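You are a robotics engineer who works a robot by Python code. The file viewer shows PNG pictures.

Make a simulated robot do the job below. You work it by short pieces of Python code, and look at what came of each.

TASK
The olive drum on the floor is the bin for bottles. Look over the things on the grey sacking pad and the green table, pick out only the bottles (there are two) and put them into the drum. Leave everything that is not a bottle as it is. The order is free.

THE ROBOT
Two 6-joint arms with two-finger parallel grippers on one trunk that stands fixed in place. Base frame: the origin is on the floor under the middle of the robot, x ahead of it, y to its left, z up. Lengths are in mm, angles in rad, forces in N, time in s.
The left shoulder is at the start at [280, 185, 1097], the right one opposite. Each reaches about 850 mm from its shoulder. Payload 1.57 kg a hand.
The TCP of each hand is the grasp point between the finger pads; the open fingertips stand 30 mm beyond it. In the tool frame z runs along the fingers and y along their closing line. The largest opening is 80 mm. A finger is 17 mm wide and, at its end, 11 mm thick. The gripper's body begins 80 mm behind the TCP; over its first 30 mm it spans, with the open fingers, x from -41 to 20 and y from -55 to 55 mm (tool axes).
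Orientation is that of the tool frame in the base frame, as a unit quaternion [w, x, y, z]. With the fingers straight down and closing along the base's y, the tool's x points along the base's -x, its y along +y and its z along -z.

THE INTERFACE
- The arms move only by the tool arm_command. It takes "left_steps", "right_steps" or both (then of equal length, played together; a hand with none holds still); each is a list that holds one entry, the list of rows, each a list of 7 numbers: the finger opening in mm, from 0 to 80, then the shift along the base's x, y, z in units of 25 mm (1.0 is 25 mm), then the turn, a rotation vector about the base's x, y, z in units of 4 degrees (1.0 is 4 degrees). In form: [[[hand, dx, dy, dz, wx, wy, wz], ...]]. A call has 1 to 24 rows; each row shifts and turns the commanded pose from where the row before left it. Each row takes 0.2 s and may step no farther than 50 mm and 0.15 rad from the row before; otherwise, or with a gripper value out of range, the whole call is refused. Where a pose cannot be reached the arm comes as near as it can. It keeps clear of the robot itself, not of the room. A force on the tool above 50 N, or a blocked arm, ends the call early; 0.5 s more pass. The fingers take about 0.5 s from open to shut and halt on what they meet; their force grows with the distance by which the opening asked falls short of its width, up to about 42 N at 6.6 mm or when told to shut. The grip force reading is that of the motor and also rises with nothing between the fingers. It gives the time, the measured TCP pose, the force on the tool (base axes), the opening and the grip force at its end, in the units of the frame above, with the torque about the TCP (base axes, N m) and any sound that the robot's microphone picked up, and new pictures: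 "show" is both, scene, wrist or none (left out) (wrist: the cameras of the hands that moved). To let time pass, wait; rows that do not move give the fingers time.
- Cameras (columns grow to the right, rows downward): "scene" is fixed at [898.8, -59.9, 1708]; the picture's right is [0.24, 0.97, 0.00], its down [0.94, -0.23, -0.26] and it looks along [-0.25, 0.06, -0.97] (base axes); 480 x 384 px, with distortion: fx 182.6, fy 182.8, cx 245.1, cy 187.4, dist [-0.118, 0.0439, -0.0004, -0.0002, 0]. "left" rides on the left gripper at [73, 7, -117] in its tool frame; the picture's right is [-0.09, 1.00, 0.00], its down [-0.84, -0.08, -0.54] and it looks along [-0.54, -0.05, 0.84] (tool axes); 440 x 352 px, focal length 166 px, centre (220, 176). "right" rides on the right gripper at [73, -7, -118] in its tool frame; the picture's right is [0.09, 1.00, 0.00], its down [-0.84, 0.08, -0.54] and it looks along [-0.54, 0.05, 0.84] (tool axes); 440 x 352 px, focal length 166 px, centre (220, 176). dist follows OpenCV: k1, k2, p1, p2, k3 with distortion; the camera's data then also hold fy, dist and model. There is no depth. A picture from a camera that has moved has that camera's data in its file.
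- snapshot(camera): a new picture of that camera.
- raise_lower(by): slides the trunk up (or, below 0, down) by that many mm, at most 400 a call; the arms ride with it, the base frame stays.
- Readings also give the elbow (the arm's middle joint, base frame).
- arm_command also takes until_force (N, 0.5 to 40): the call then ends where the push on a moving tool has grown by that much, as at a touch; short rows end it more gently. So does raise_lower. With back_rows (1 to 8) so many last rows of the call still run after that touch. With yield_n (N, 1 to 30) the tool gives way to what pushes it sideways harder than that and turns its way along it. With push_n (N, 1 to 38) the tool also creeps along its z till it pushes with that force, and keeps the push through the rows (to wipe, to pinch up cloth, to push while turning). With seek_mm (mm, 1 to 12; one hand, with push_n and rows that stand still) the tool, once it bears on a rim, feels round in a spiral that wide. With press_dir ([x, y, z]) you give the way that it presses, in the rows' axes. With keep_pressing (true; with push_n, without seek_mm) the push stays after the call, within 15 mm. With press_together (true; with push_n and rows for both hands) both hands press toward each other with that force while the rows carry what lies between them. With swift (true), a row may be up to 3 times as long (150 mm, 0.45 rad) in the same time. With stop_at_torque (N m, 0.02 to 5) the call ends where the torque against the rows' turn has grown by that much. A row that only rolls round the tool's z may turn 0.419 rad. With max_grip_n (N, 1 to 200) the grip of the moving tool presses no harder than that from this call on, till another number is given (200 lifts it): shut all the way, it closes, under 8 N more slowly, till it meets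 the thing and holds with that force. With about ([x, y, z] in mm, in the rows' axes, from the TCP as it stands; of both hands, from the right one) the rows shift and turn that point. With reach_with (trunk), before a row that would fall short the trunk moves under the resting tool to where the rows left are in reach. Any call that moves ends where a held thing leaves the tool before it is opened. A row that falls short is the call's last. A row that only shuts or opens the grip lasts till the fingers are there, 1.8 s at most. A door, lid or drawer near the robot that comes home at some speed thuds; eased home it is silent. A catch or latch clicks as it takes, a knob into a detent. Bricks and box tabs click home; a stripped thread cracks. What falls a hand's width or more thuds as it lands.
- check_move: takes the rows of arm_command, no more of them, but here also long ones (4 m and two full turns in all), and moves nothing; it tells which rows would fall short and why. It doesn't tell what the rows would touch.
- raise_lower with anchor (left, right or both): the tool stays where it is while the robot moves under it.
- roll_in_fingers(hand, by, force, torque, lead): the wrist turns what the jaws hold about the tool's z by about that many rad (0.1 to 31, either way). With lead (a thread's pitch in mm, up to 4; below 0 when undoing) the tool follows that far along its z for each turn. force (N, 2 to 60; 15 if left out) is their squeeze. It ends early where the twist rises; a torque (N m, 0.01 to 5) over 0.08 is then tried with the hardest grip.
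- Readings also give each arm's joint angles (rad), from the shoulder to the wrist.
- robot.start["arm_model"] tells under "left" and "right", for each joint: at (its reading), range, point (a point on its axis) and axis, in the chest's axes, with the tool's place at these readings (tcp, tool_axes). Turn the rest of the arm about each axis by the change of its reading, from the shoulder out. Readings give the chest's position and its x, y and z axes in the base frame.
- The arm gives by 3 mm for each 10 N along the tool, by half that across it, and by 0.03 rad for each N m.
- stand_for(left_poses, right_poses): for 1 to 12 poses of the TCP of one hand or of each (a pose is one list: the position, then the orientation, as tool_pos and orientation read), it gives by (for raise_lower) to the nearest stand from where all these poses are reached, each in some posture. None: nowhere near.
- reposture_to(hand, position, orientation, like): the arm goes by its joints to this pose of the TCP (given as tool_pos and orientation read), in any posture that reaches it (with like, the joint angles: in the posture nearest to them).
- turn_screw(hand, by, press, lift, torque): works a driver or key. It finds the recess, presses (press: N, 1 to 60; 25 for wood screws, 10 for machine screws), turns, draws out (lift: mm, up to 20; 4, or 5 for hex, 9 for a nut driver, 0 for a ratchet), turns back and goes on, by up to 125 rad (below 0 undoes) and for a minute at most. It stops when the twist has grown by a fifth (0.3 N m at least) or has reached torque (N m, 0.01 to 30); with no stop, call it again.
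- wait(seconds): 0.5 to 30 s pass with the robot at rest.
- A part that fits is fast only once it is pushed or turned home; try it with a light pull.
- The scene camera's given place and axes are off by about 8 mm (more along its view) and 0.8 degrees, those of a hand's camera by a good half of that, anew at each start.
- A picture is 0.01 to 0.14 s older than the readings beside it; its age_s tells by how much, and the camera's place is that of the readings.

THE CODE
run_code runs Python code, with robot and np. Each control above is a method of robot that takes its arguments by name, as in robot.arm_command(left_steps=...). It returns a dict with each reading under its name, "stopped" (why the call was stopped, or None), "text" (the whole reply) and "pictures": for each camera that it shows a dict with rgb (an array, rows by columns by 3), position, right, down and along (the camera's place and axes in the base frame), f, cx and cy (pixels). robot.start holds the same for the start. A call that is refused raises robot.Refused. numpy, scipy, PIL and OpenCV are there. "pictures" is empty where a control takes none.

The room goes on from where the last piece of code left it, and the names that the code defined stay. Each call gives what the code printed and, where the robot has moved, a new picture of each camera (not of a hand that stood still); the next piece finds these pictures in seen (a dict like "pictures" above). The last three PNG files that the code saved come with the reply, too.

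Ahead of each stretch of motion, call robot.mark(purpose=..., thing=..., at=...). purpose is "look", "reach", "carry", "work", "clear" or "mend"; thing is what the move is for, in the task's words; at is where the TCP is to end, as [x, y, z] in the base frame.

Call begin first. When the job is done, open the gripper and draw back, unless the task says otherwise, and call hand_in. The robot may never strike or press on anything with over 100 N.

Request:
begin()

```text
The code runs in /workdir/runs/start0.
t: 0.0
left_tool_pos: [621.7, 353.3, 1002.4]
left_orientation: [0.001, 0.0, 1.0, 0.0]
left_wrist_force: [0.5, -0.4, 0.1]
left_wrist_torque: [-0.02, 0.01, 0.01]
left_gripper_width: 80.0
left_gripper_force: 0.1
left_joint angles: [0.459, 0.332, 0.0, 1.974, 0.0, 0.836, -0.459]
left_elbow: [406.9, 249.2, 1396.5]
right_tool_pos: [432.6, -431.0, 1084.7]
right_orientation: [0.0, -0.001, 1.0, 0.0]
right_wrist_force: [-0.7, -0.3, 0.8]
right_wrist_torque: [-0.01, 0.0, 0.01]
right_gripper_width: 79.9
right_gripper_force: 0.1
right_joint angles: [1.019, -0.047, 0.0, 2.15, 0.0, 1.04, -1.019]
right_elbow: [288.5, -201.4, 1425.5]
trunk travel left (down, up): [-692.0, 298.0]
chest position: [280.3, 0.3, 1096.4]
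chest axes: [[1.0, 0.0004, -0.0001], [-0.0004, 1.0, 0.0], [0.0001, 0.0, 1.0]]
at 0 s; pictures: scene, right, left
```

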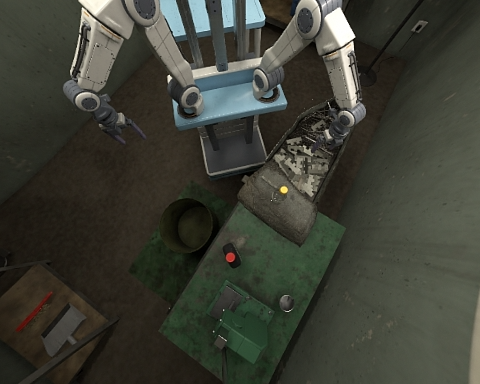

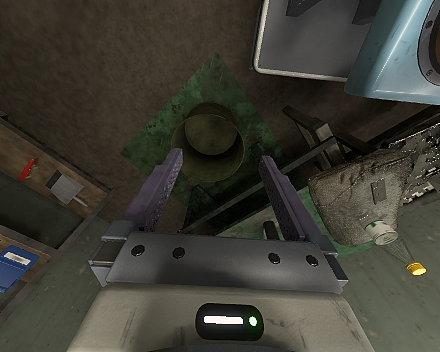

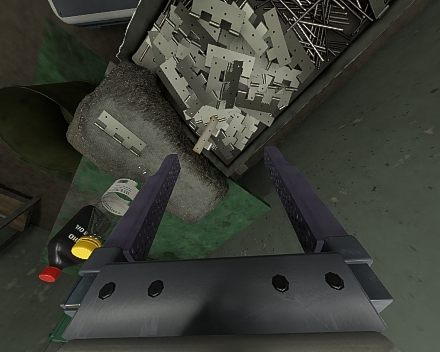

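```python
from PIL import Image
import cv2
print(robot.start.keys())
for k,v in robot.start['pictures'].items():
    print(k,{a:b for a,b in v.items() if a!='rgb'})
    Image.fromarray(v['rgb']).resize((v['rgb'].shape[1]*3,v['rgb'].shape[0]*3),Image.LANCZOS).save(f'{k}0.png')
print(robot.start['arm_model'])
```

```text
dict_keys(['stopped', 'text', 't', 'left_tool_pos', 'left_orientation', 'left_wrist_force', 'left_wrist_torque', 'left_gripper_width', 'left_gripper_force', 'left_joint angles', 'left_elbow', 'right_tool_pos', 'right_orientation', 'right_wrist_force', 'right_wrist_torque', 'right_gripper_width', 'right_gripper_force', 'right_joint angles', 'right_elbow', 'trunk travel left (down, up)', 'chest position', 'chest axes', 'pictures', 'arm_model'])
scene {'position': array([ 898.8,  -59.9, 1708. ]), 'right': array([0.2358, 0.9718, 0.    ]), 'down': array([ 0.9393, -0.2279, -0.2566]), 'along': array([-0.2494,  0.0605, -0.9665]), 'f': 182.6, 'cx': 245.1, 'cy': 187.4, 'fy': 182.8, 'dist': array([-0.118 ,  0.0439, -0.0004, -0.0002,  0.    ]), 'model': 'radial', 'age_s': 0.021}
right {'position': array([ 357.4, -438. , 1202.9]), 'right': array([-9.230e-02,  9.958e-01, -4.000e-04]), 'down': array([0.8362, 0.0777, 0.5428]), 'along': array([ 0.5406,  0.0498, -0.8398]), 'f': 166.0, 'cx': 220.0, 'cy': 176.0, 'age_s': 0.027}
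left {'position': array([ 548.6,  360.1, 1117.1]), 'right': array([ 9.180e-02,  9.958e-01, -9.000e-04]), 'down': array([ 0.8367, -0.0767,  0.5423]), 'along': array([ 0.54  , -0.0505, -0.8401]), 'f': 166.0, 'cx': 220.0, 'cy': 176.0, 'age_s': 0.033}
{'left': {'at': [0.4585, 0.33161, 0.0, 1.97344, 0.0, 0.83566, -0.45832], 'range': [[-1.95477, 1.95477], [-0.31416, 2.70526], [0.0, 0.0], [0.03491, 2.56563], [-2.86234, 2.86234], [-2.00713, 2.00713], [-3.00197, 3.00197]], 'point': [[-0.1, 185.0, -99.9], [-0.1, 185.0, 0.1], [28.7, 199.2, 93.3], [125.9, 247.2, 299.3], [209.3, 288.4, 263.1], [341.2, 353.4, 130.4], [341.3, 353.5, 60.4]], 'axis': [[-0.0001, 0.0, 1.0], [-0.4426, 0.8967, 0.0], [0.0, 0.0, 0.0], [-0.4426, 0.8967, 0.0], [-0.6657, -0.3285, 0.67], [-0.4426, 0.8967, 0.0], [-0.0008, -0.0004, 1.0]], 'slides': [False, False, False, False, False, False, False], 'tcp': [341.4, 353.5, -94.6], 'tool_axes': [[-1.0, -0.0001, -0.0008], [-0.0001, 1.0, 0.0004], [0.0008, 0.0004, -1.0]]}, 'right': {'at': [1.01857, -0.04747, 0.0, 2.14972, -0.00017, 1.03934, -1.01892], 'range': [[-1.95477, 1.95477], [-0.31416, 2.70526], [0.0, 0.0], [0.03491, 2.56563], [-2.86234, 2.86234], [-2.00713, 2.00713], [-3.00197, 3.00197]], 'point': [[-0.1, -185.0, -99.9], [-0.1, -185.0, 0.1], [-2.5, -181.0, 98.6], [10.3, -201.9, 330.0], [61.9, -285.6, 313.4], [151.5, -431.1, 213.0], [151.6, -431.1, 143.0]], 'axis': [[0.0001, 0.0, -1.0], [0.8513, 0.5246, 0.0001], [0.0, 0.0, 0.0], [0.8513, 0.5246, 0.0001], [0.4524, -0.734, -0.5066], [0.8513, 0.5247, 0.0], [0.0, -0.0001, -1.0]], 'slides': [False, False, False, False, False, False, False], 'tcp': [151.6, -431.1, -12.0], 'tool_axes': [[-1.0, -0.0005, 0.0], [-0.0005, 1.0, -0.0001], [0.0, -0.0001, -1.0]]}}
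at 0 s; pictures: scene0.png, right0.png, left0.png
```

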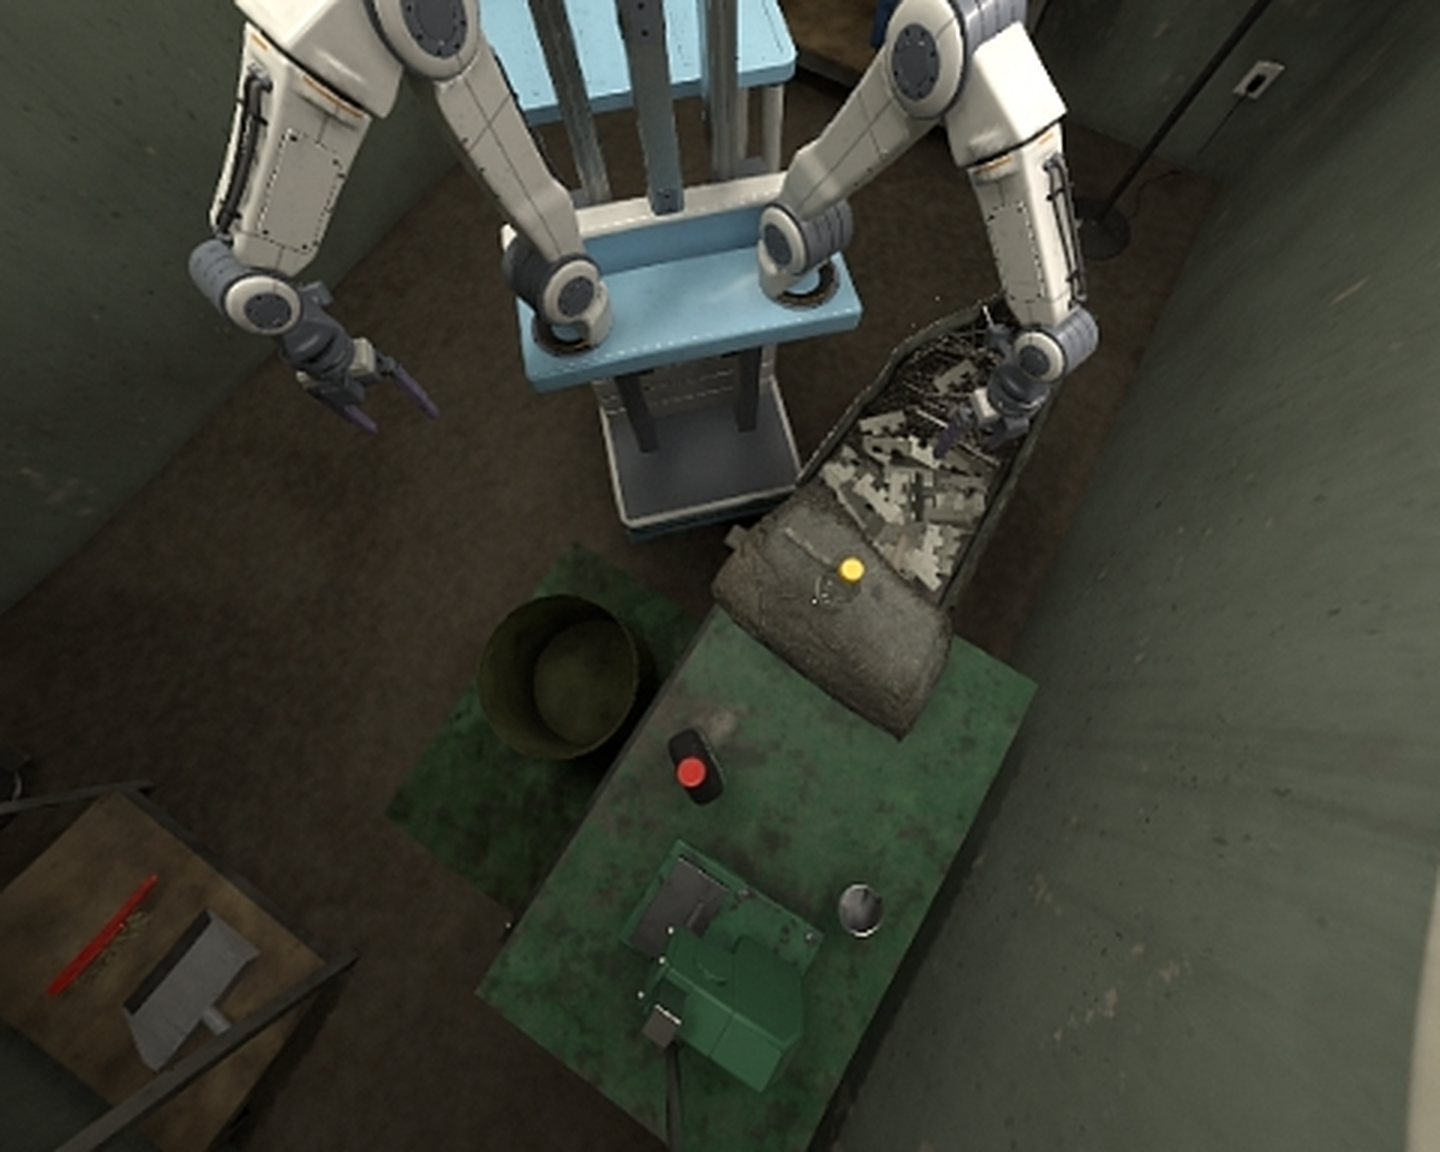

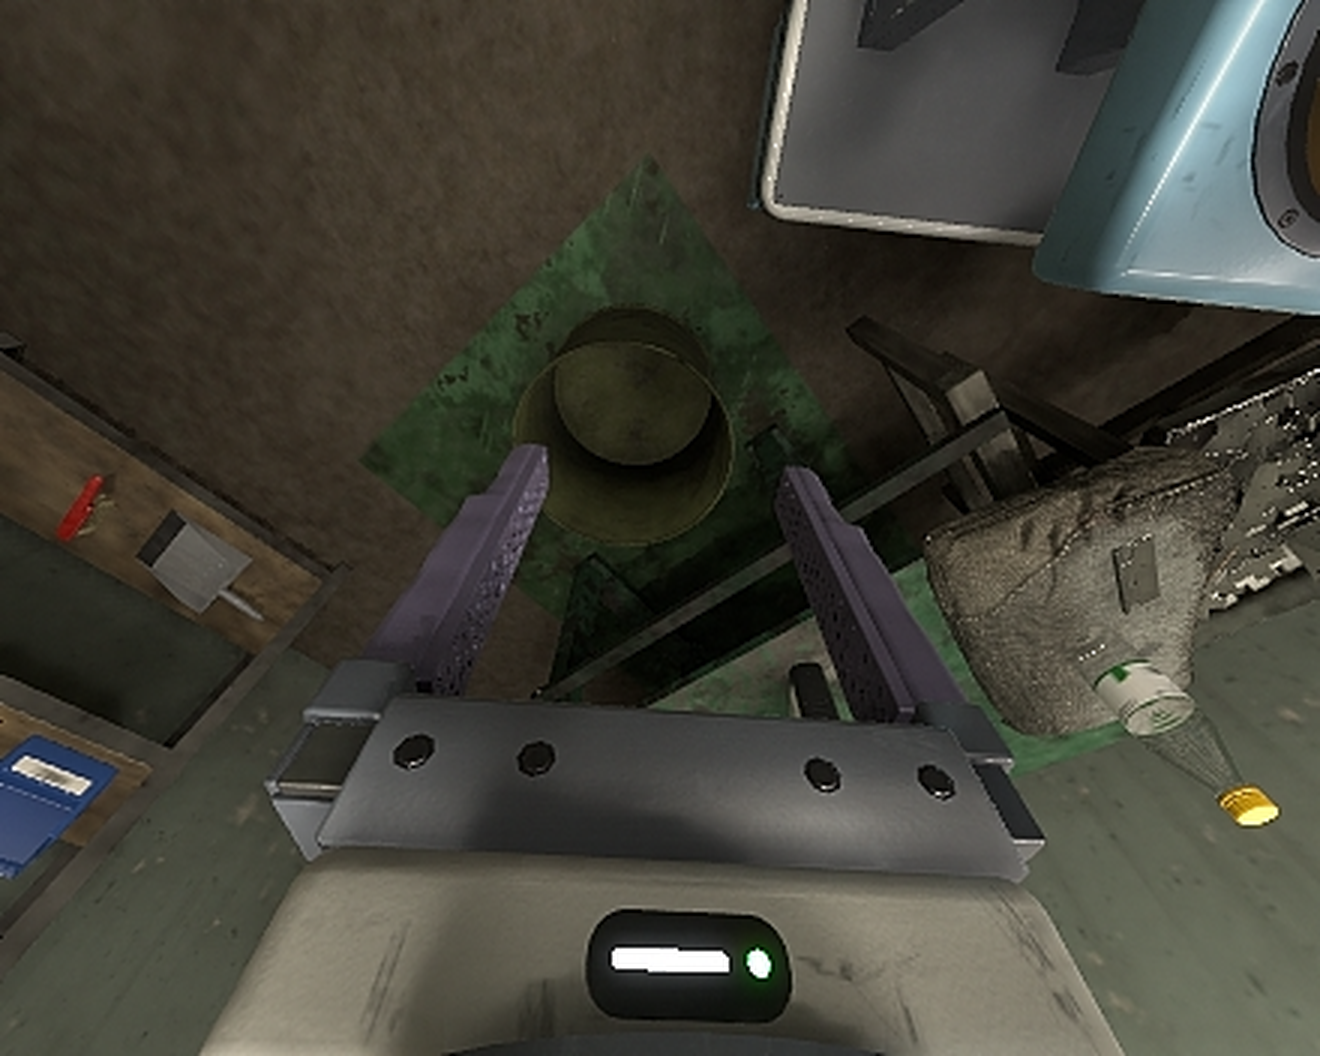

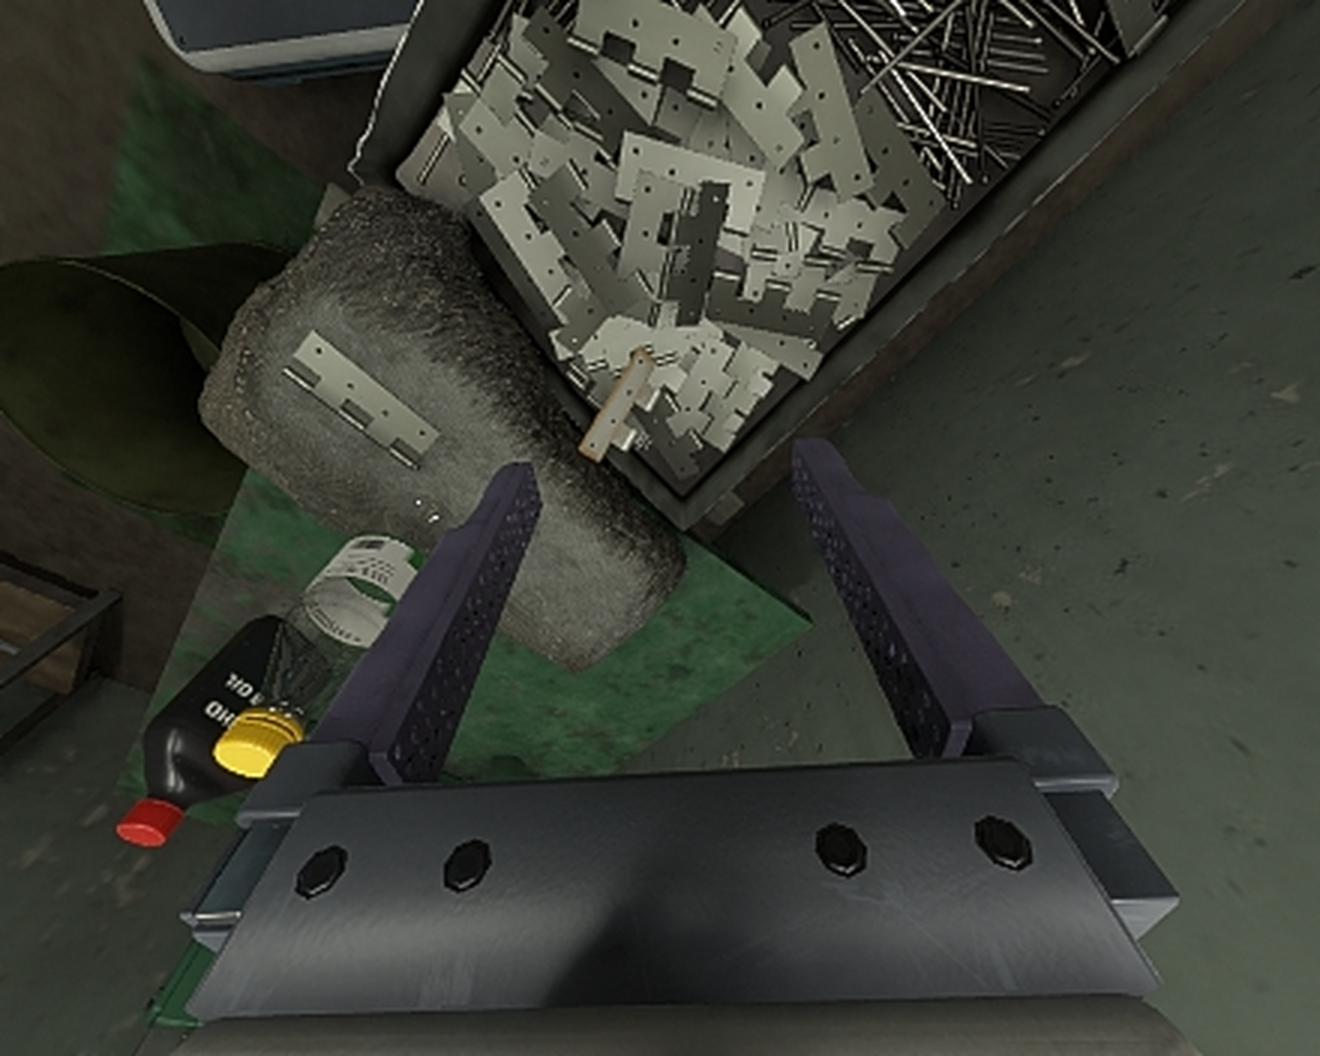

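```python
P0=robot.start['pictures']
def ray(c,u,v):
    if 'dist' in c:
        K=np.array([[c['f'],0,c['cx']],[0,c['fy'],c['cy']],[0,0,1]])
        p=cv2.undistortPointsIter(np.array([[[u,v]]],float),K,np.array(c['dist']),None,None,(3,100,1e-9))[0,0]
    else:
        p=np.array([(u-c['cx'])/c['f'],(v-c['cy'])/c['f']])
    d=np.array(c['right'])*p[0]+np.array(c['down'])*p[1]+np.array(c['along'])
    return np.array(c['position'],float),d/np.linalg.norm(d)
def proj(c,P):
    P=np.atleast_2d(np.array(P,float))-c['position']
    X=np.stack([P@c['right'],P@c['down'],P@c['along']],1)
    if 'dist' in c:
        K=np.array([[c['f'],0,c['cx']],[0,c['fy'],c['cy']],[0,0,1]])
        return cv2.projectPoints(X,np.zeros(3),np.zeros(3),K,np.array(c['dist']))[0][:,0]
    return np.stack([c['cx']+c['f']*X[:,0]/X[:,2],c['cy']+c['f']*X[:,1]/X[:,2]],1)
def tri(rs):
    A=np.zeros((3,3));b=np.zeros(3)
    for o,d in rs:
        M=np.eye(3)-np.outer(d,d);A+=M;b+=M@o
    p=np.linalg.solve(A,b)
    return p,[float(np.linalg.norm(np.cross(p-o,d))) for o,d in rs]
def atz(c,u,v,z):
    o,d=ray(c,u,v);return o+d*(z-o[2])/d[2]
def crop(c,x0,y0,x1,y1,s,name,gain=1.0,grid=10,pts=None):
    im=np.clip(((c['rgb'][y0:y1,x0:x1].astype(float)/255)**(1/gain))*255,0,255).astype(np.uint8)
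    im=cv2.resize(im,None,fx=s,fy=s,interpolation=cv2.INTER_CUBIC)
    for x in range((x0//grid+1)*grid,x1,grid):
        X=int((x-x0+.5)*s);cv2.line(im,(X,0),(X,10),(255,255,0),1);cv2.putText(im,str(x),(X-12,22),0,.4,(255,255,0))
    for y in range((y0//grid+1)*grid,y1,grid):
        Y=int((y-y0+.5)*s);cv2.line(im,(0,Y),(10,Y),(255,255,0),1);cv2.putText(im,str(y),(12,Y+4),0,.4,(255,255,0))
    if pts is not None:
        for u,v in pts:
            cv2.circle(im,(int((u-x0+.5)*s),int((v-y0+.5)*s)),1,(0,255,255),-1)
    Image.fromarray(im).save(name)
crop(P0['scene'],150,165,310,325,7,'a.png',1.6)
crop(P0['left'],25,150,165,295,8,'b.png',1.4)
crop(P0['right'],340,190,440,290,10,'c.png',1.3)
```

```text
at 0 s; pictures: a.png, b.png, c.png
```

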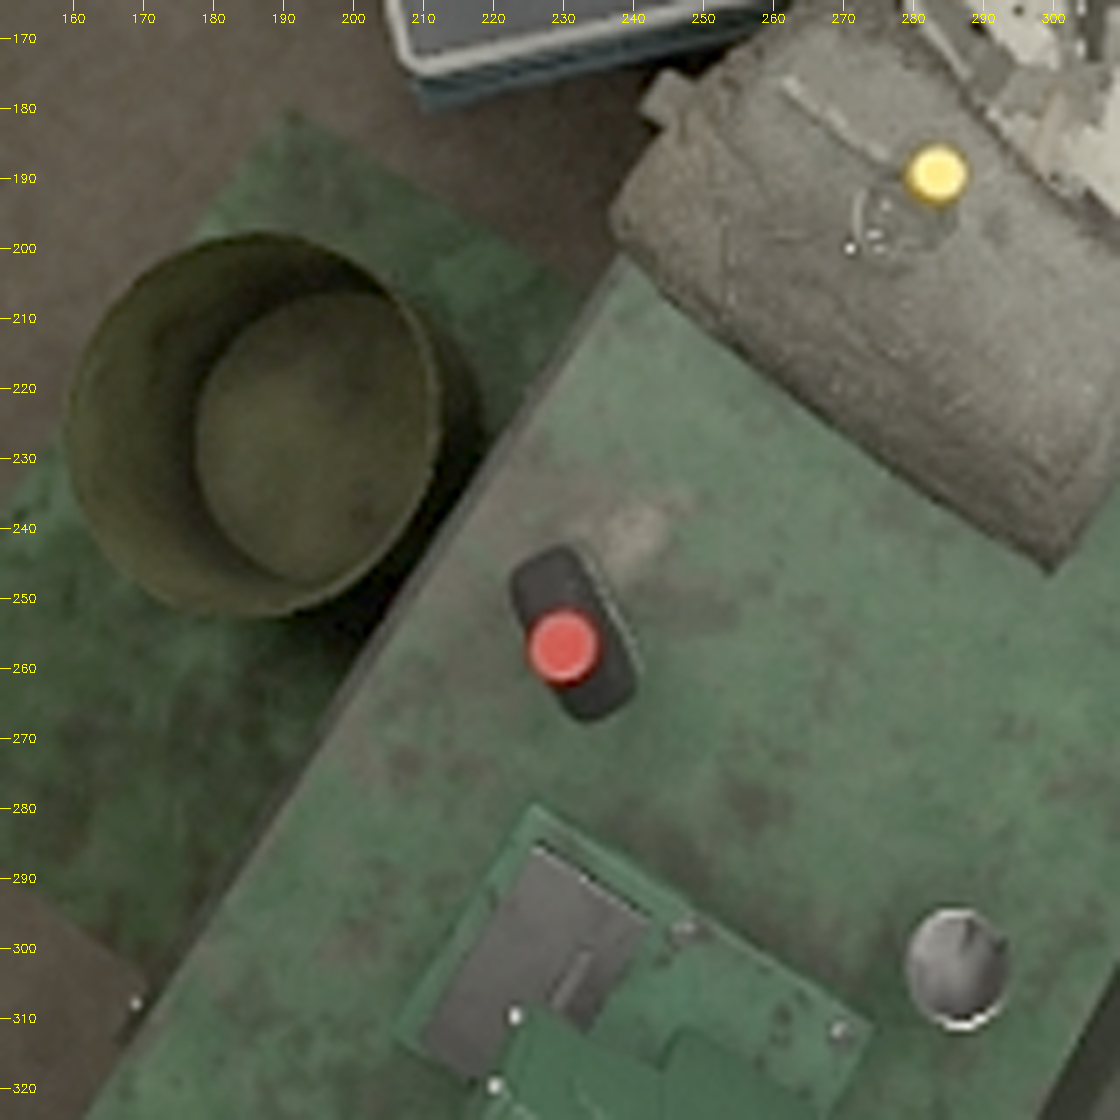

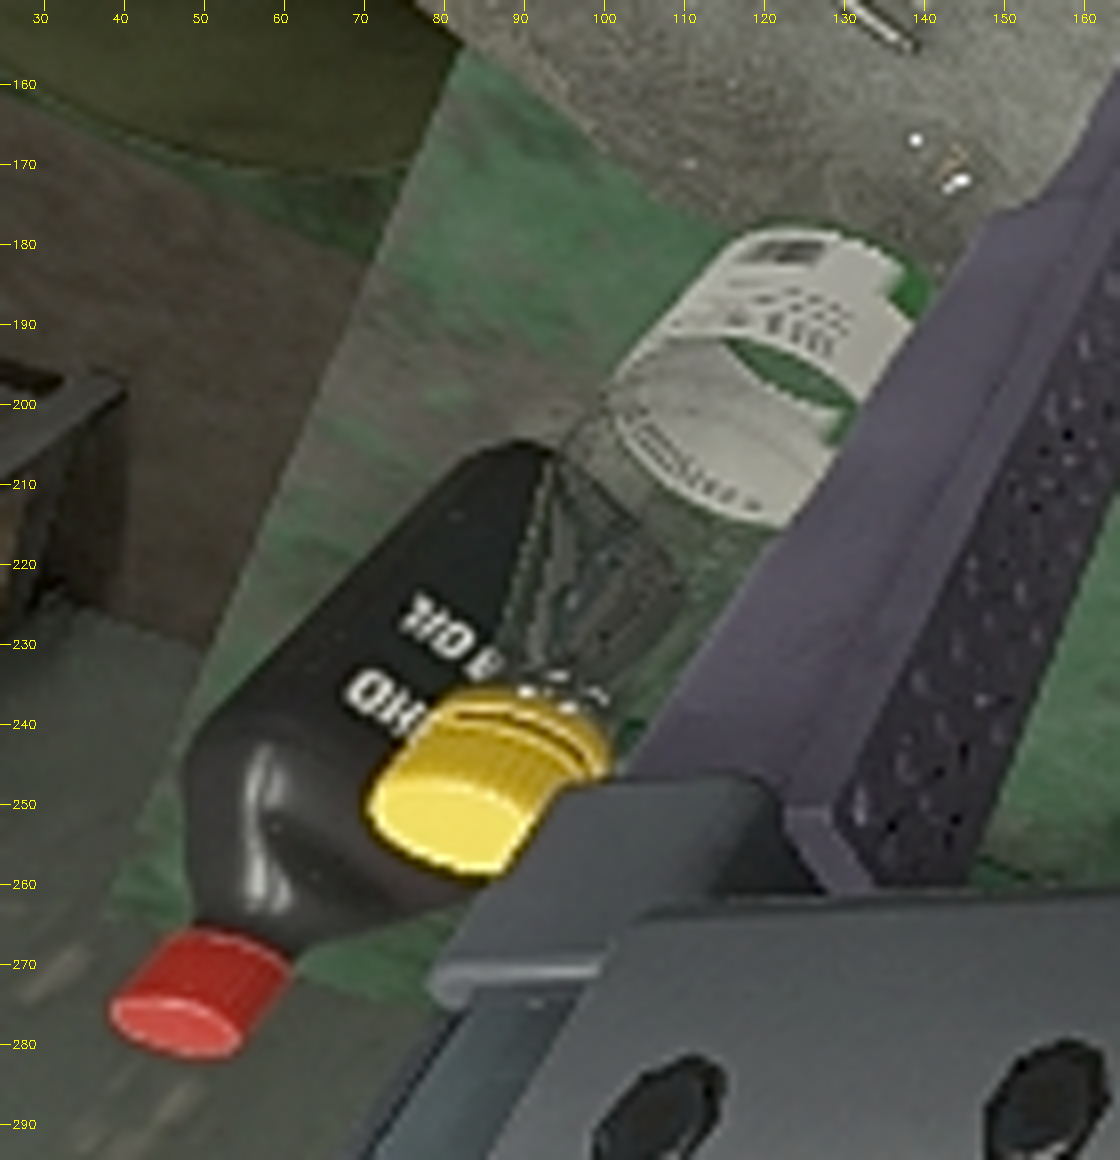

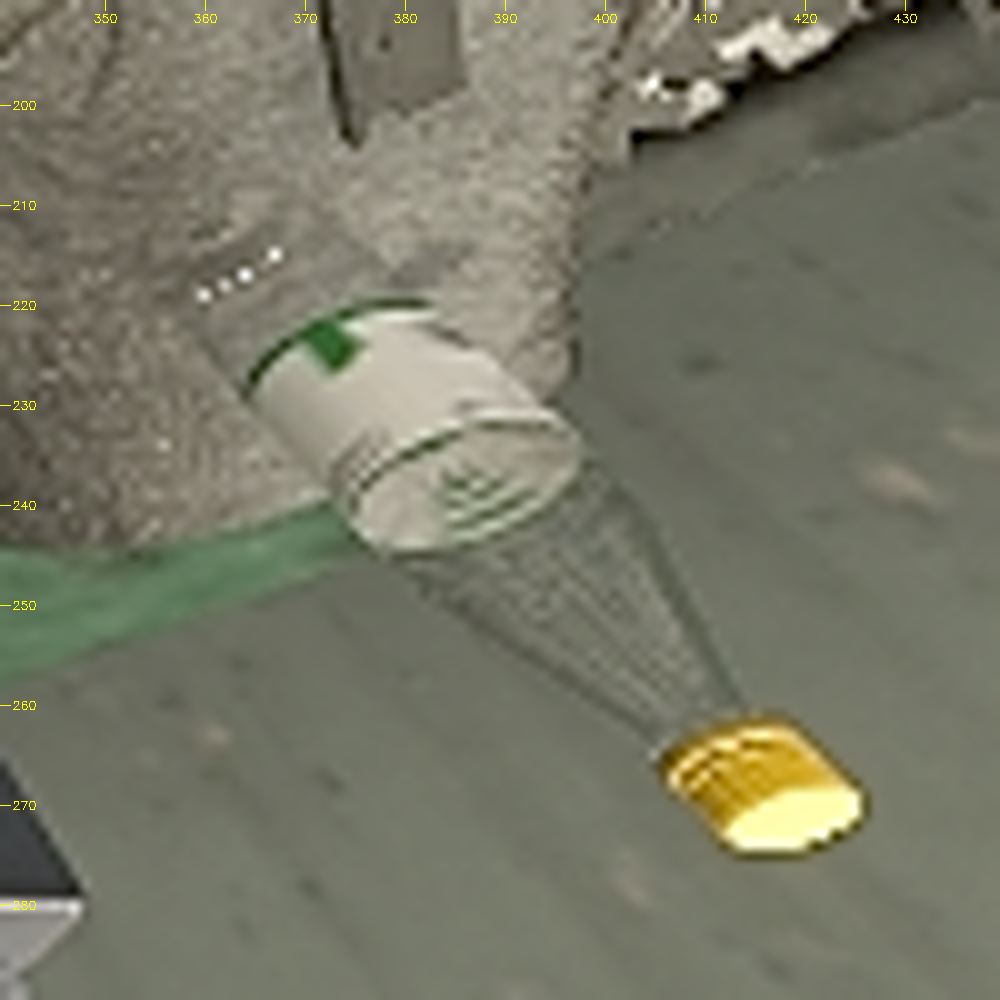

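```python
S,L,R=P0['scene'],P0['left'],P0['right']
yc,e=tri([ray(S,283.6,189.3),ray(L,81.5,252.8),ray(R,418.7,271.5)]);print('yellow top',yc,e)
print(tri([ray(S,283.6,189.3),ray(L,81.5,252.8)]),tri([ray(R,418.7,271.5),ray(L,81.5,252.8)]))
rc,e=tri([ray(S,230,257),ray(L,46.5,277.8)]);print('red top',rc,e)
print('label top',tri([ray(L,118,203.3),ray(R,386,238)]))
print('table corner',tri([ray(S,345.3,228.3),ray(L,270,207.7)]))
print('pad corner',tri([ray(S,299.7,246.3),ray(L,192.5,223.3)]))
print('mat corner',tri([ray(S,191,180.3),ray(L,48,18),ray(R,215,50.5)]))
print('mat corner2',tri([ray(S,128,270.3),ray(R,119.5,153.5)]))
print('hinge',tri([ray(L,120.5,132),ray(R,378.5,191)]))
crop(P0['right'],160,90,260,195,10,'a.png',1.8)
crop(P0['left'],0,60,160,200,7,'b.png',1.8)
crop(P0['scene'],150,250,350,384,6,'c.png',1.4)
```

```text
yellow top [758.01297872 135.8137392  971.55856607] [5.645557796403, 1.4375209455486937, 5.55279417982949]
(array([754.73811881, 139.2371011 , 974.98131951]), [0.9168432505674201, 0.9168432505672831]) (array([760.77461798, 131.11988943, 969.71311647]), [0.4828421395089408, 0.4828421395089356])
red top [ 971.61710024 -143.50270627  893.07558841] [0.33416369625017683, 0.3341636962500417]
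label top (array([759.61331728, 131.67221562, 864.17688471]), [1.263942222968322, 1.2639422229682677])
table corner (array([1004.08507597,  510.38146882,  658.71999882]), [4.209683912033616, 4.2096839120334835])
pad corner (array([1026.41589198,  212.88051714,  689.0086737 ]), [1.399496623046016, 1.3994966230459702])
mat corner (array([ 265.44420523, -465.28572587,    5.72695053]), [11.236048687599224, 5.022428517706984, 12.156118010701851])
mat corner2 (array([  965.14241752, -1145.27675463,    52.79097728]), [2.221253672781096, 2.2212536727808576])
hinge (array([649.6259814 , 128.55717147, 757.07525879]), [4.617331569557091, 4.6173315695572414])
at 0 s; pictures: a.png, b.png, c.png
```

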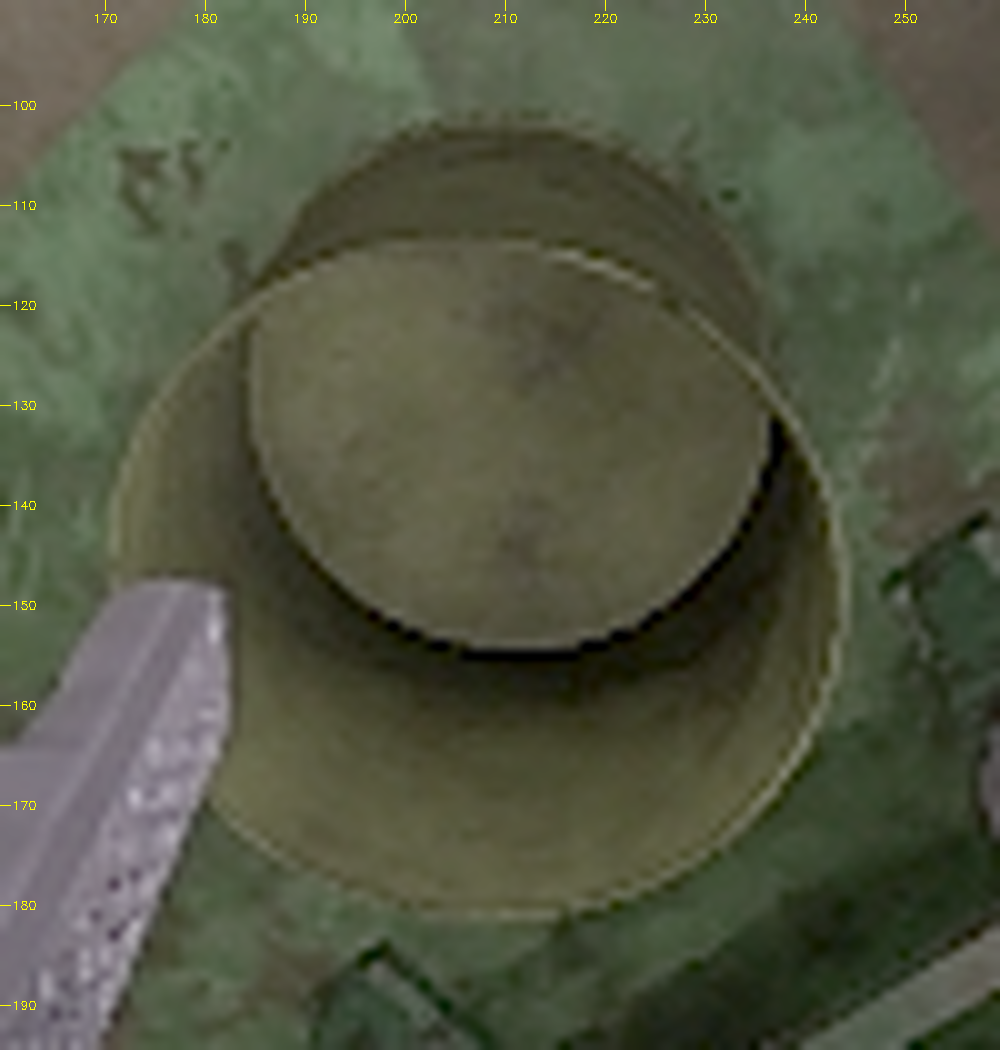

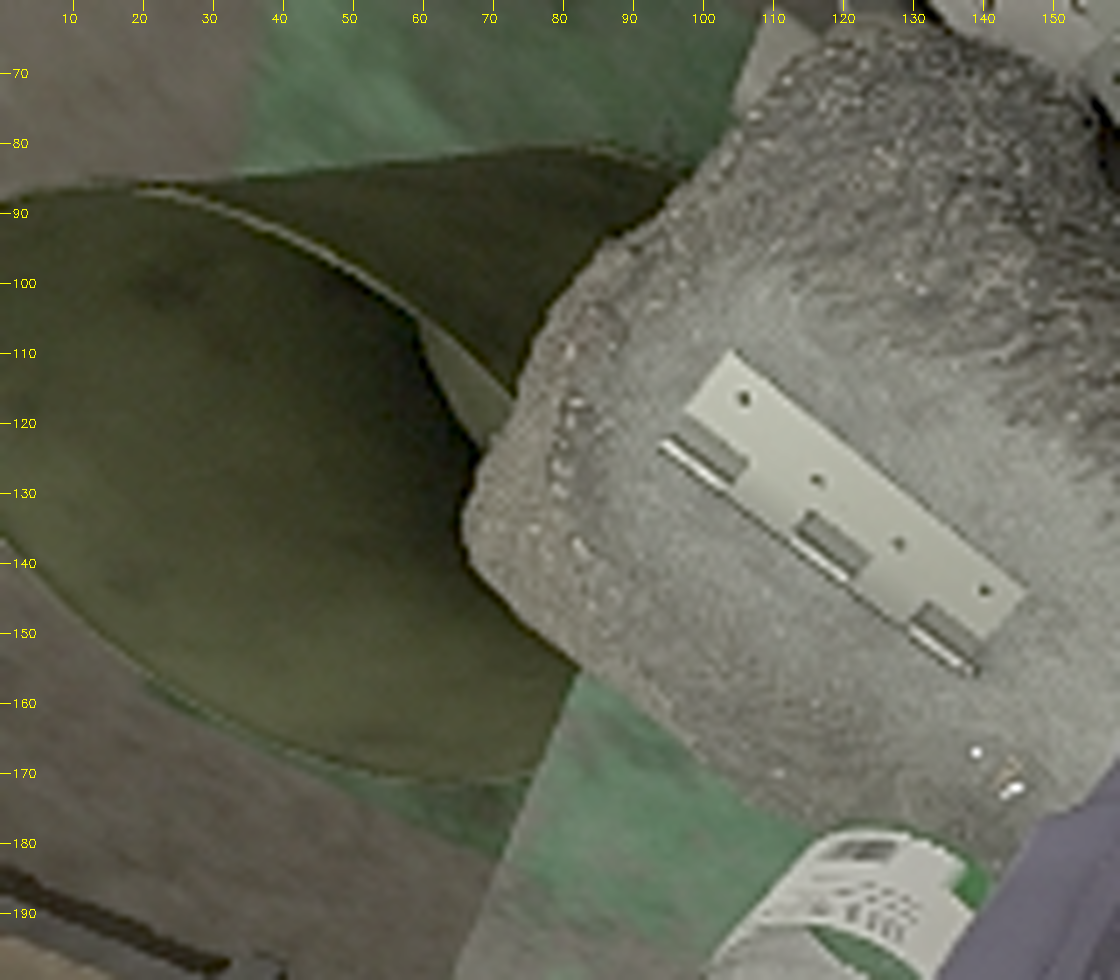

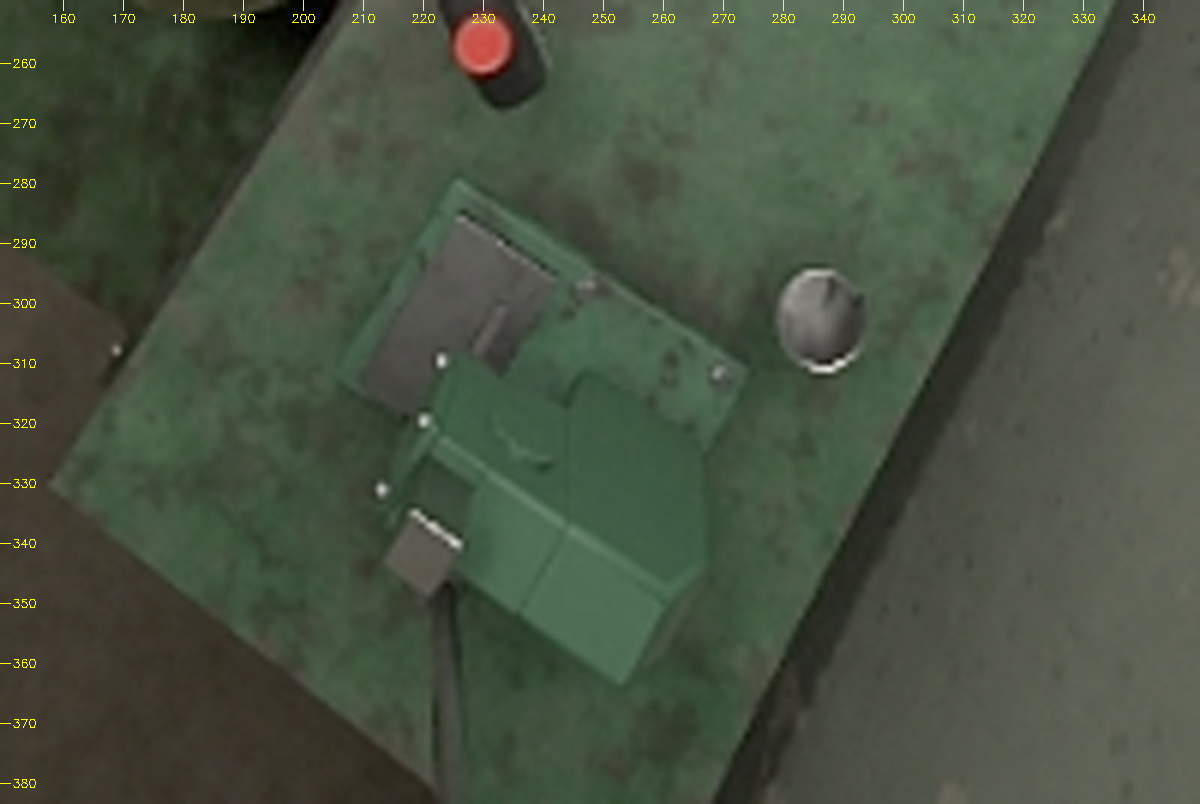

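```python
from scipy.optimize import least_squares
rimR=[(207,113.2),(220,116),(230,121),(240,133.5),(244,148),(240,164),(230,174.5),(210,181),(195,178.8),(183,172.5),(170.7,143),(175,129),(185,119),(195,114.5)]
rimS=[(186,197.7),(200,202),(208.5,210.5),(212.3,222),(210,235),(202,246),(185,252.7),(170,248),(162,239),(159,226),(163,212),(172,202.5)]
rimL=[(20,86.5),(40,92.5),(60,105),(72,116),(0,137),(20,156),(40,166.5),(60,171),(74,170.5)]
def fitc(obs,x0):
    def res(x):
        return [np.linalg.norm(atz(c,u,v,x[2])[:2]-x[:2])-x[3] for c,pts in obs for u,v in pts]
    r=least_squares(res,x0);return r.x,np.round(r.fun,1)
print(fitc([(R,rimR),(S,rimS),(L,rimL)],[700,-500,400,170]))
print(fitc([(R,rimR),(L,rimL)],[700,-500,400,170]))
botR=[(184.5,127),(187,139),(195,149),(211,154.3),(225,151),(234,141),(236.5,132)]
botS=[(177.7,226),(180,216),(188,208.5),(199,206),(180,237),(187,244.5),(195,247.3)]
print(fitc([(R,botR),(S,botS)],[700,-500,20,170]))
for z in (660,675):
  print('table',z,[atz(S,u,v,z).round() for u,v in [(239,201),(158,330),(345.3,228.3),(220,230),(204,257)]])
print('oil outline',[atz(S,u,v,800).round() for u,v in [(222.5,246.5),(231,242),(240.5,263),(232,268)]])
print('capd',np.linalg.norm(atz(S,225,257,893)-atz(S,235,257,893)),np.linalg.norm(atz(S,279.3,189.3,972)-atz(S,287.9,189.3,972)))
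print('pad',[atz(S,u,v,720).round() for u,v in [(236.5,196),(245,175),(241,181)]])
```

```text
(array([ 727.9796018 , -466.70781224,  385.88073007,  195.19025013]), array([-4.9, -6.9, -5.2, -7.6, -5.3, -2.5, -1.5,  2.2,  5.6,  9.6,  3. ,
        2.5, -0.5, -2.5,  6.3,  2.6,  4.4,  6.1,  3.6,  1.1, -2.1, -5.5,
       -4.3, -2. ,  0.8,  2.8,  3.5,  3.7,  1.7,  1.1,  1.6,  1.4, -3.1,
       -7. , -2.5]))
(array([ 731.24138176, -471.03720048,  381.10299544,  195.93337308]), array([-3.7, -4.5, -1.8, -3.2, -0.7,  1.4,  1. ,  2.1,  3.6,  6.4, -0.6,
       -0.1, -1.8, -2.6,  5.9,  5.5,  2.7,  1.4,  3.3,  2. , -3.6, -8.4,
       -4.3]))
(array([ 721.42860741, -464.76208026,   68.05593377,  179.15350236]), array([ 5.5,  5.9,  5.7,  0.7,  1.8, -2.3, -4.4, -9.6,  0.5,  1.9,  4.5,
       -8.5, -3.9,  2.1]))
table 660 [array([700., -48., 660.]), array([1272., -620.,  660.]), array([1005.,  514.,  660.]), array([ 836., -190.,  660.]), array([ 960., -308.,  660.])]
table 675 [array([702., -48., 675.]), array([1266., -612.,  675.]), array([1004.,  506.,  675.]), array([ 837., -188.,  675.]), array([ 959., -304.,  675.])]
oil outline [array([ 924., -178.,  800.]), array([ 913., -133.,  800.]), array([1018., -111.,  800.]), array([1031., -155.,  800.])]
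capd 42.68878617238671 36.33859307532335
pad [array([680., -56., 720.]), array([573.,  19., 720.]), array([602., -12., 720.])]
at 0 s; pictures: none, as the robot has not moved
```

```python
crop(S,160,50,360,200,6,'a.png',1.6)
crop(R,270,0,440,210,6,'b.png',1.7)
crop(L,30,0,200,110,7,'c.png',1.7)
```

```text
at 0 s; pictures: a.png, b.png, c.png
```

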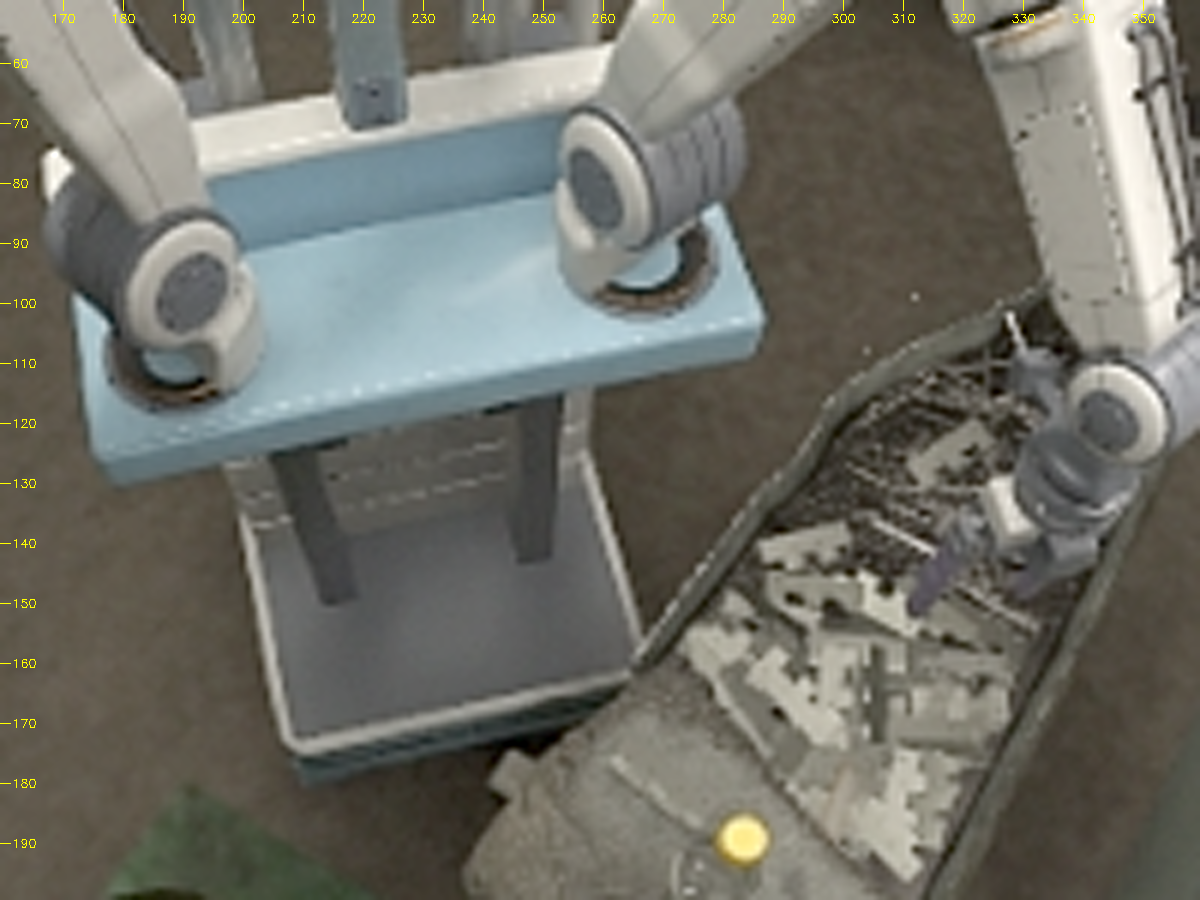

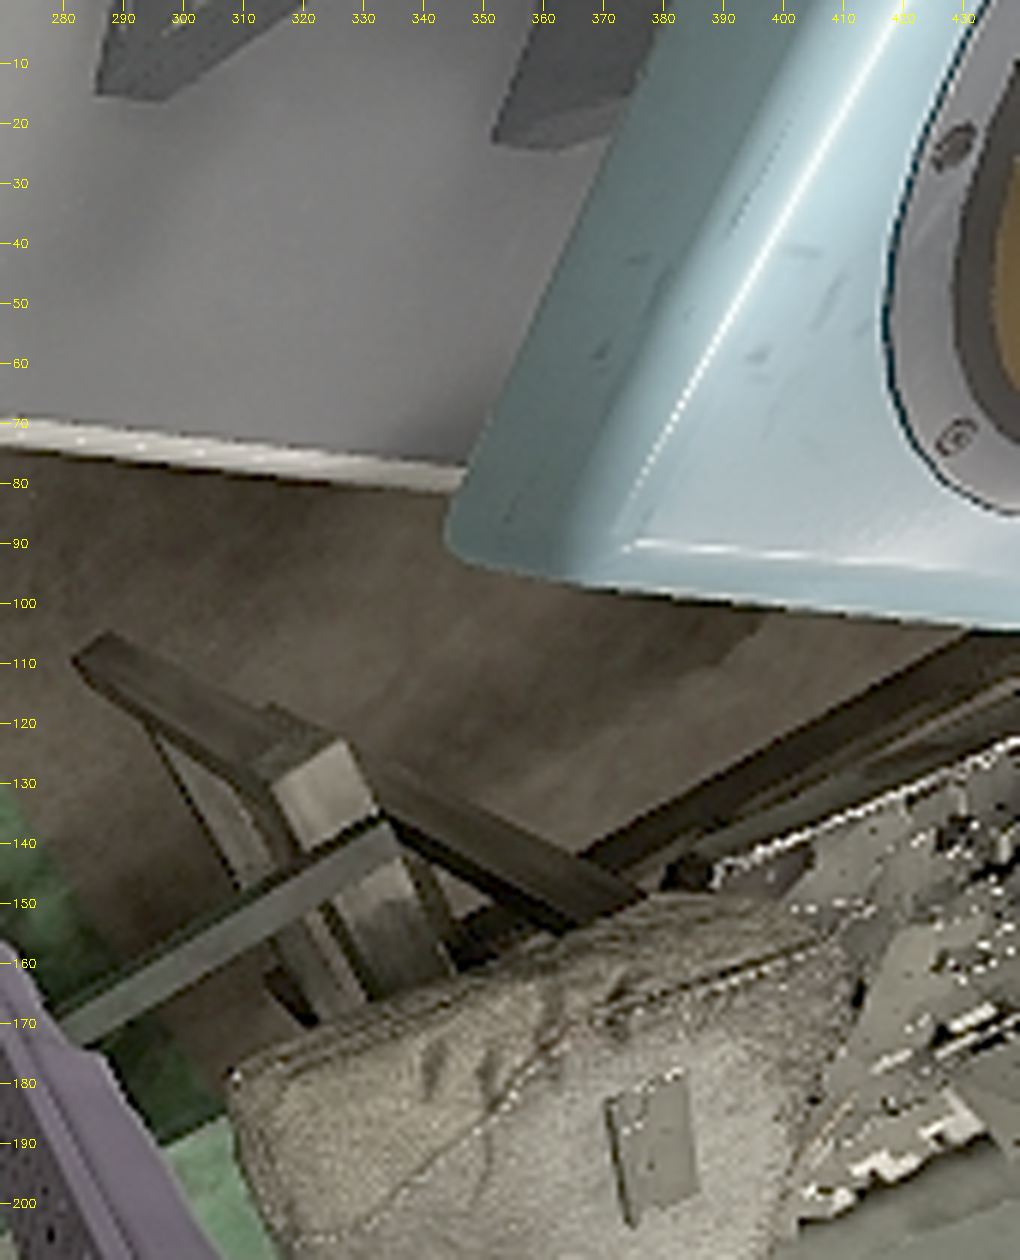

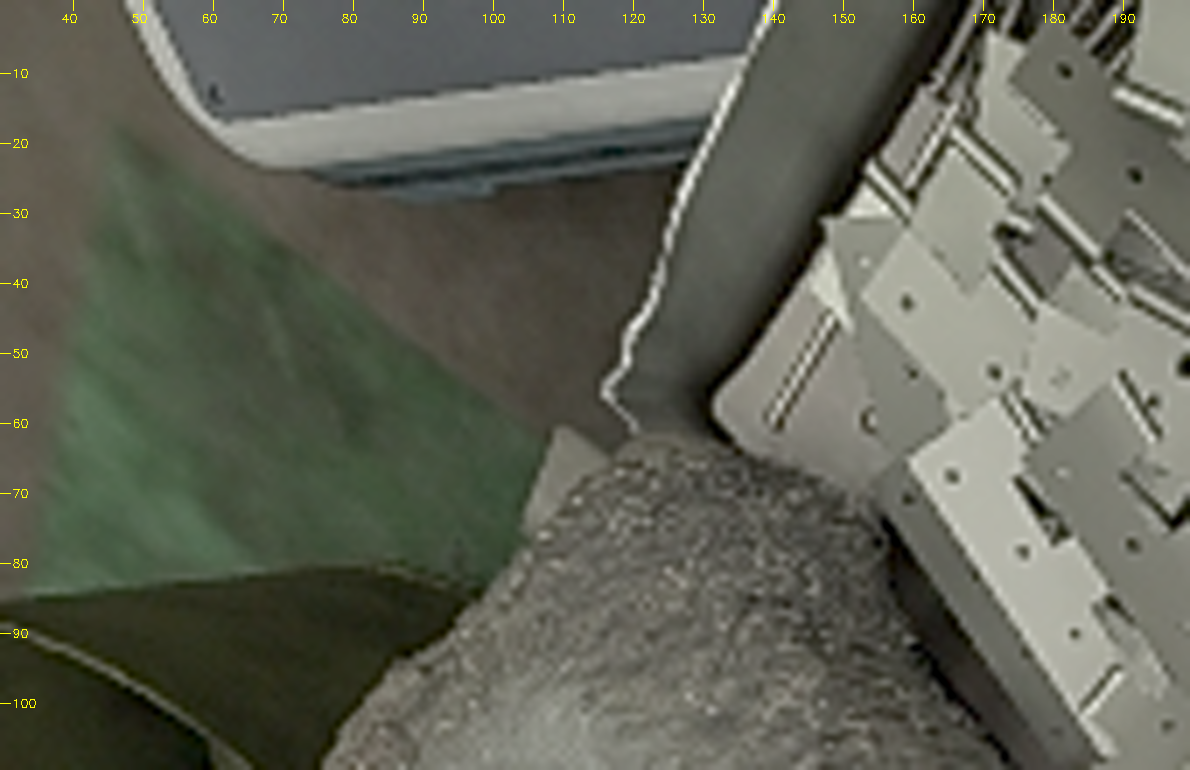

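```python
print('shelf FR top',tri([ray(S,176,125.5),ray(R,368,95)]))
print('shelf FR bot',tri([ray(S,178.5,130.3),ray(R,345,92)]))
for z in (980,1000):print('shelf FL top',atz(S,287,102.5,z))
print('tray corner',tri([ray(S,265,160.5),ray(L,116,55.5)]),tri([ray(S,265,160.5),ray(L,116,55.5),ray(R,387,147)]))
print('tray corner far',tri([ray(S,314,203),ray(L,227,175)]))
for z in (650,700,740,780):
    print(z,[atz(S,u,v,z).round() for u,v in [(265,160),(275,145),(285,131),(293,123),(297,116),(310,107)]], atz(L,139,0,z).round(),atz(R,439,122,z).round())
print('post',tri([ray(S,245,174.7),ray(L,109,60.3),ray(R,326.7,123)]))
```

```text
shelf FR top (array([ 361.13223372, -258.43708997,  991.27741531]), [8.267874764304834, 8.267874764304835])
shelf FR bot (array([ 362.10479605, -260.56677147,  953.25414798]), [8.552072048227773, 8.552072048227721])
shelf FL top [343.84863235 284.78264904 980.        ]
shelf FL top [ 359.09454904  275.31334549 1000.        ]
tray corner (array([508.01463211, 155.60701153, 708.67345441]), [0.8399755369789057, 0.8399755369789637]) (array([511.37982544, 147.78164178, 690.46506337]), [14.26001382565098, 6.086757207795984, 17.79532347716857])
tray corner far (array([818.31647359, 359.09132194, 698.83649333]), [3.658744655011406, 3.6587446550112426])
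650 [array([483., 169., 650.]), array([397., 260., 650.]), array([312., 355., 650.]), array([264., 428., 650.]), array([216., 474., 650.]), array([163., 591., 650.])] [419. 210. 650.] [437. 290. 650.]
700 [array([502., 159., 700.]), array([420., 245., 700.]), array([340., 336., 700.]), array([294., 405., 700.]), array([248., 448., 700.]), array([198., 560., 700.])] [433. 226. 700.] [430. 224. 700.]
740 [array([518., 150., 740.]), array([439., 233., 740.]), array([362., 320., 740.]), array([318., 387., 740.]), array([274., 428., 740.]), array([226., 535., 740.])] [444. 239. 740.] [424. 171. 740.]
780 [array([534., 141., 780.]), array([458., 221., 780.]), array([384., 304., 780.]), array([342., 368., 780.]), array([300., 408., 780.]), array([254., 511., 780.])] [455. 252. 780.] [418. 119. 780.]
post (array([500.38999412,  28.61907035, 502.97334267]), [7.84653868318089, 5.097945152998948, 8.28489917503387])
at 0 s; pictures: none, as the robot has not moved
```

```python
from scipy.spatial.transform import Rotation as Rot, Slerp
from scipy.interpolate import CubicSpline, PchipInterpolator
RD=Rot.from_matrix(np.diag([-1.,1,-1]))
def ori(yaw,tilt): return Rot.from_euler('z',yaw,degrees=True)*Rot.from_euler('y',-tilt,degrees=True)*RD
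def q2r(q): return Rot.from_quat([q[1],q[2],q[3],q[0]])
def r2q(r): q=r.as_quat();return [float(q[3]),*map(float,q[:3])]
st=robot.start
def cur(): return np.array(st['right_tool_pos'],float),q2r(st['right_orientation'])
def plan(wps,grip,step=40,astep=0.11,start=None,nmin=3):
    p0,r0=start or cur()
    ps=np.array([p0]+[w[0] for w in wps],float);rs=Rot.concatenate([r0]+[w[1] for w in wps])
    d=[max(np.linalg.norm(ps[i+1]-ps[i])/step,(rs[i+1]*rs[i].inv()).magnitude()/astep,1e-3) for i in range(len(wps))]
    s=np.r_[0,np.cumsum(d)]
    f=PchipInterpolator(s,ps);sl=Slerp(s,rs)
    n=max(nmin,int(np.ceil(s[-1]))+2)
    w=np.minimum(1,np.minimum(np.arange(1,n+1),np.arange(n,0,-1))/3.)
    t=np.clip(np.r_[0,np.cumsum(w)]/w.sum()*s[-1],0,s[-1])
    P=f(t);Q=sl(t)
    return [[float(grip),*map(float,(P[i+1]-P[i])/25),*map(float,np.degrees((Q[i+1]*Q[i].inv()).as_rotvec())/4)] for i in range(n)]
def rep(r):
    print('stopped',r['stopped'],'t',r['t'])
    for k in ['right_tool_pos','right_orientation','right_wrist_force','right_wrist_torque','right_gripper_width','right_gripper_force','right_joint angles','left_tool_pos','chest position']: print(' ',k,r.get(k))
def go(rows,**k):
    global st
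    st=robot.arm_command(right_steps=[rows],**k);print(st['text']);return st
Ro=ori(4,30);zo=Ro.apply([0,0,1])
g=np.array([972,-145,880.]);pre=g-zo*95
rows=plan([(pre-zo*50+[-110,-50,0],ori(3,25)),(pre,Ro)],80)
print(len(rows),np.abs(np.array(rows)[:,1:]).max(0))
print(robot.check_move(right_steps=[rows+[[80,*(zo*95/25),0,0,0],[80,0,0,2,0,0,0]]])['text'])
u=np.array([449,-283.])/531;v=np.array([-u[1],u[0]]);C=np.array([729,-468.])
for uu,vv,z in [(20,-60,230),(10,60,215),(0,60,215)]:
    p=C+uu*u+vv*v;yaw=np.degrees(np.arctan2(p[1]+185,p[0]-280))
    print(p,yaw,robot.stand_for(right_poses=[[*p,z,*r2q(ori(yaw,30))]])['text'])
```

```text
17 [1.40376895 0.98776926 0.46963403 0.01967357 0.56184541 0.06441048]
every row is in reach
[ 713.93408663 -529.39359699] -38.43742015072522 by: -500.0
[ 769.43314501 -422.59510358] -25.89423421300351 by: -500.0
[ 760.97740113 -417.26553672] -25.776046360144235 by: -500.0
at 0 s; pictures: scene
```

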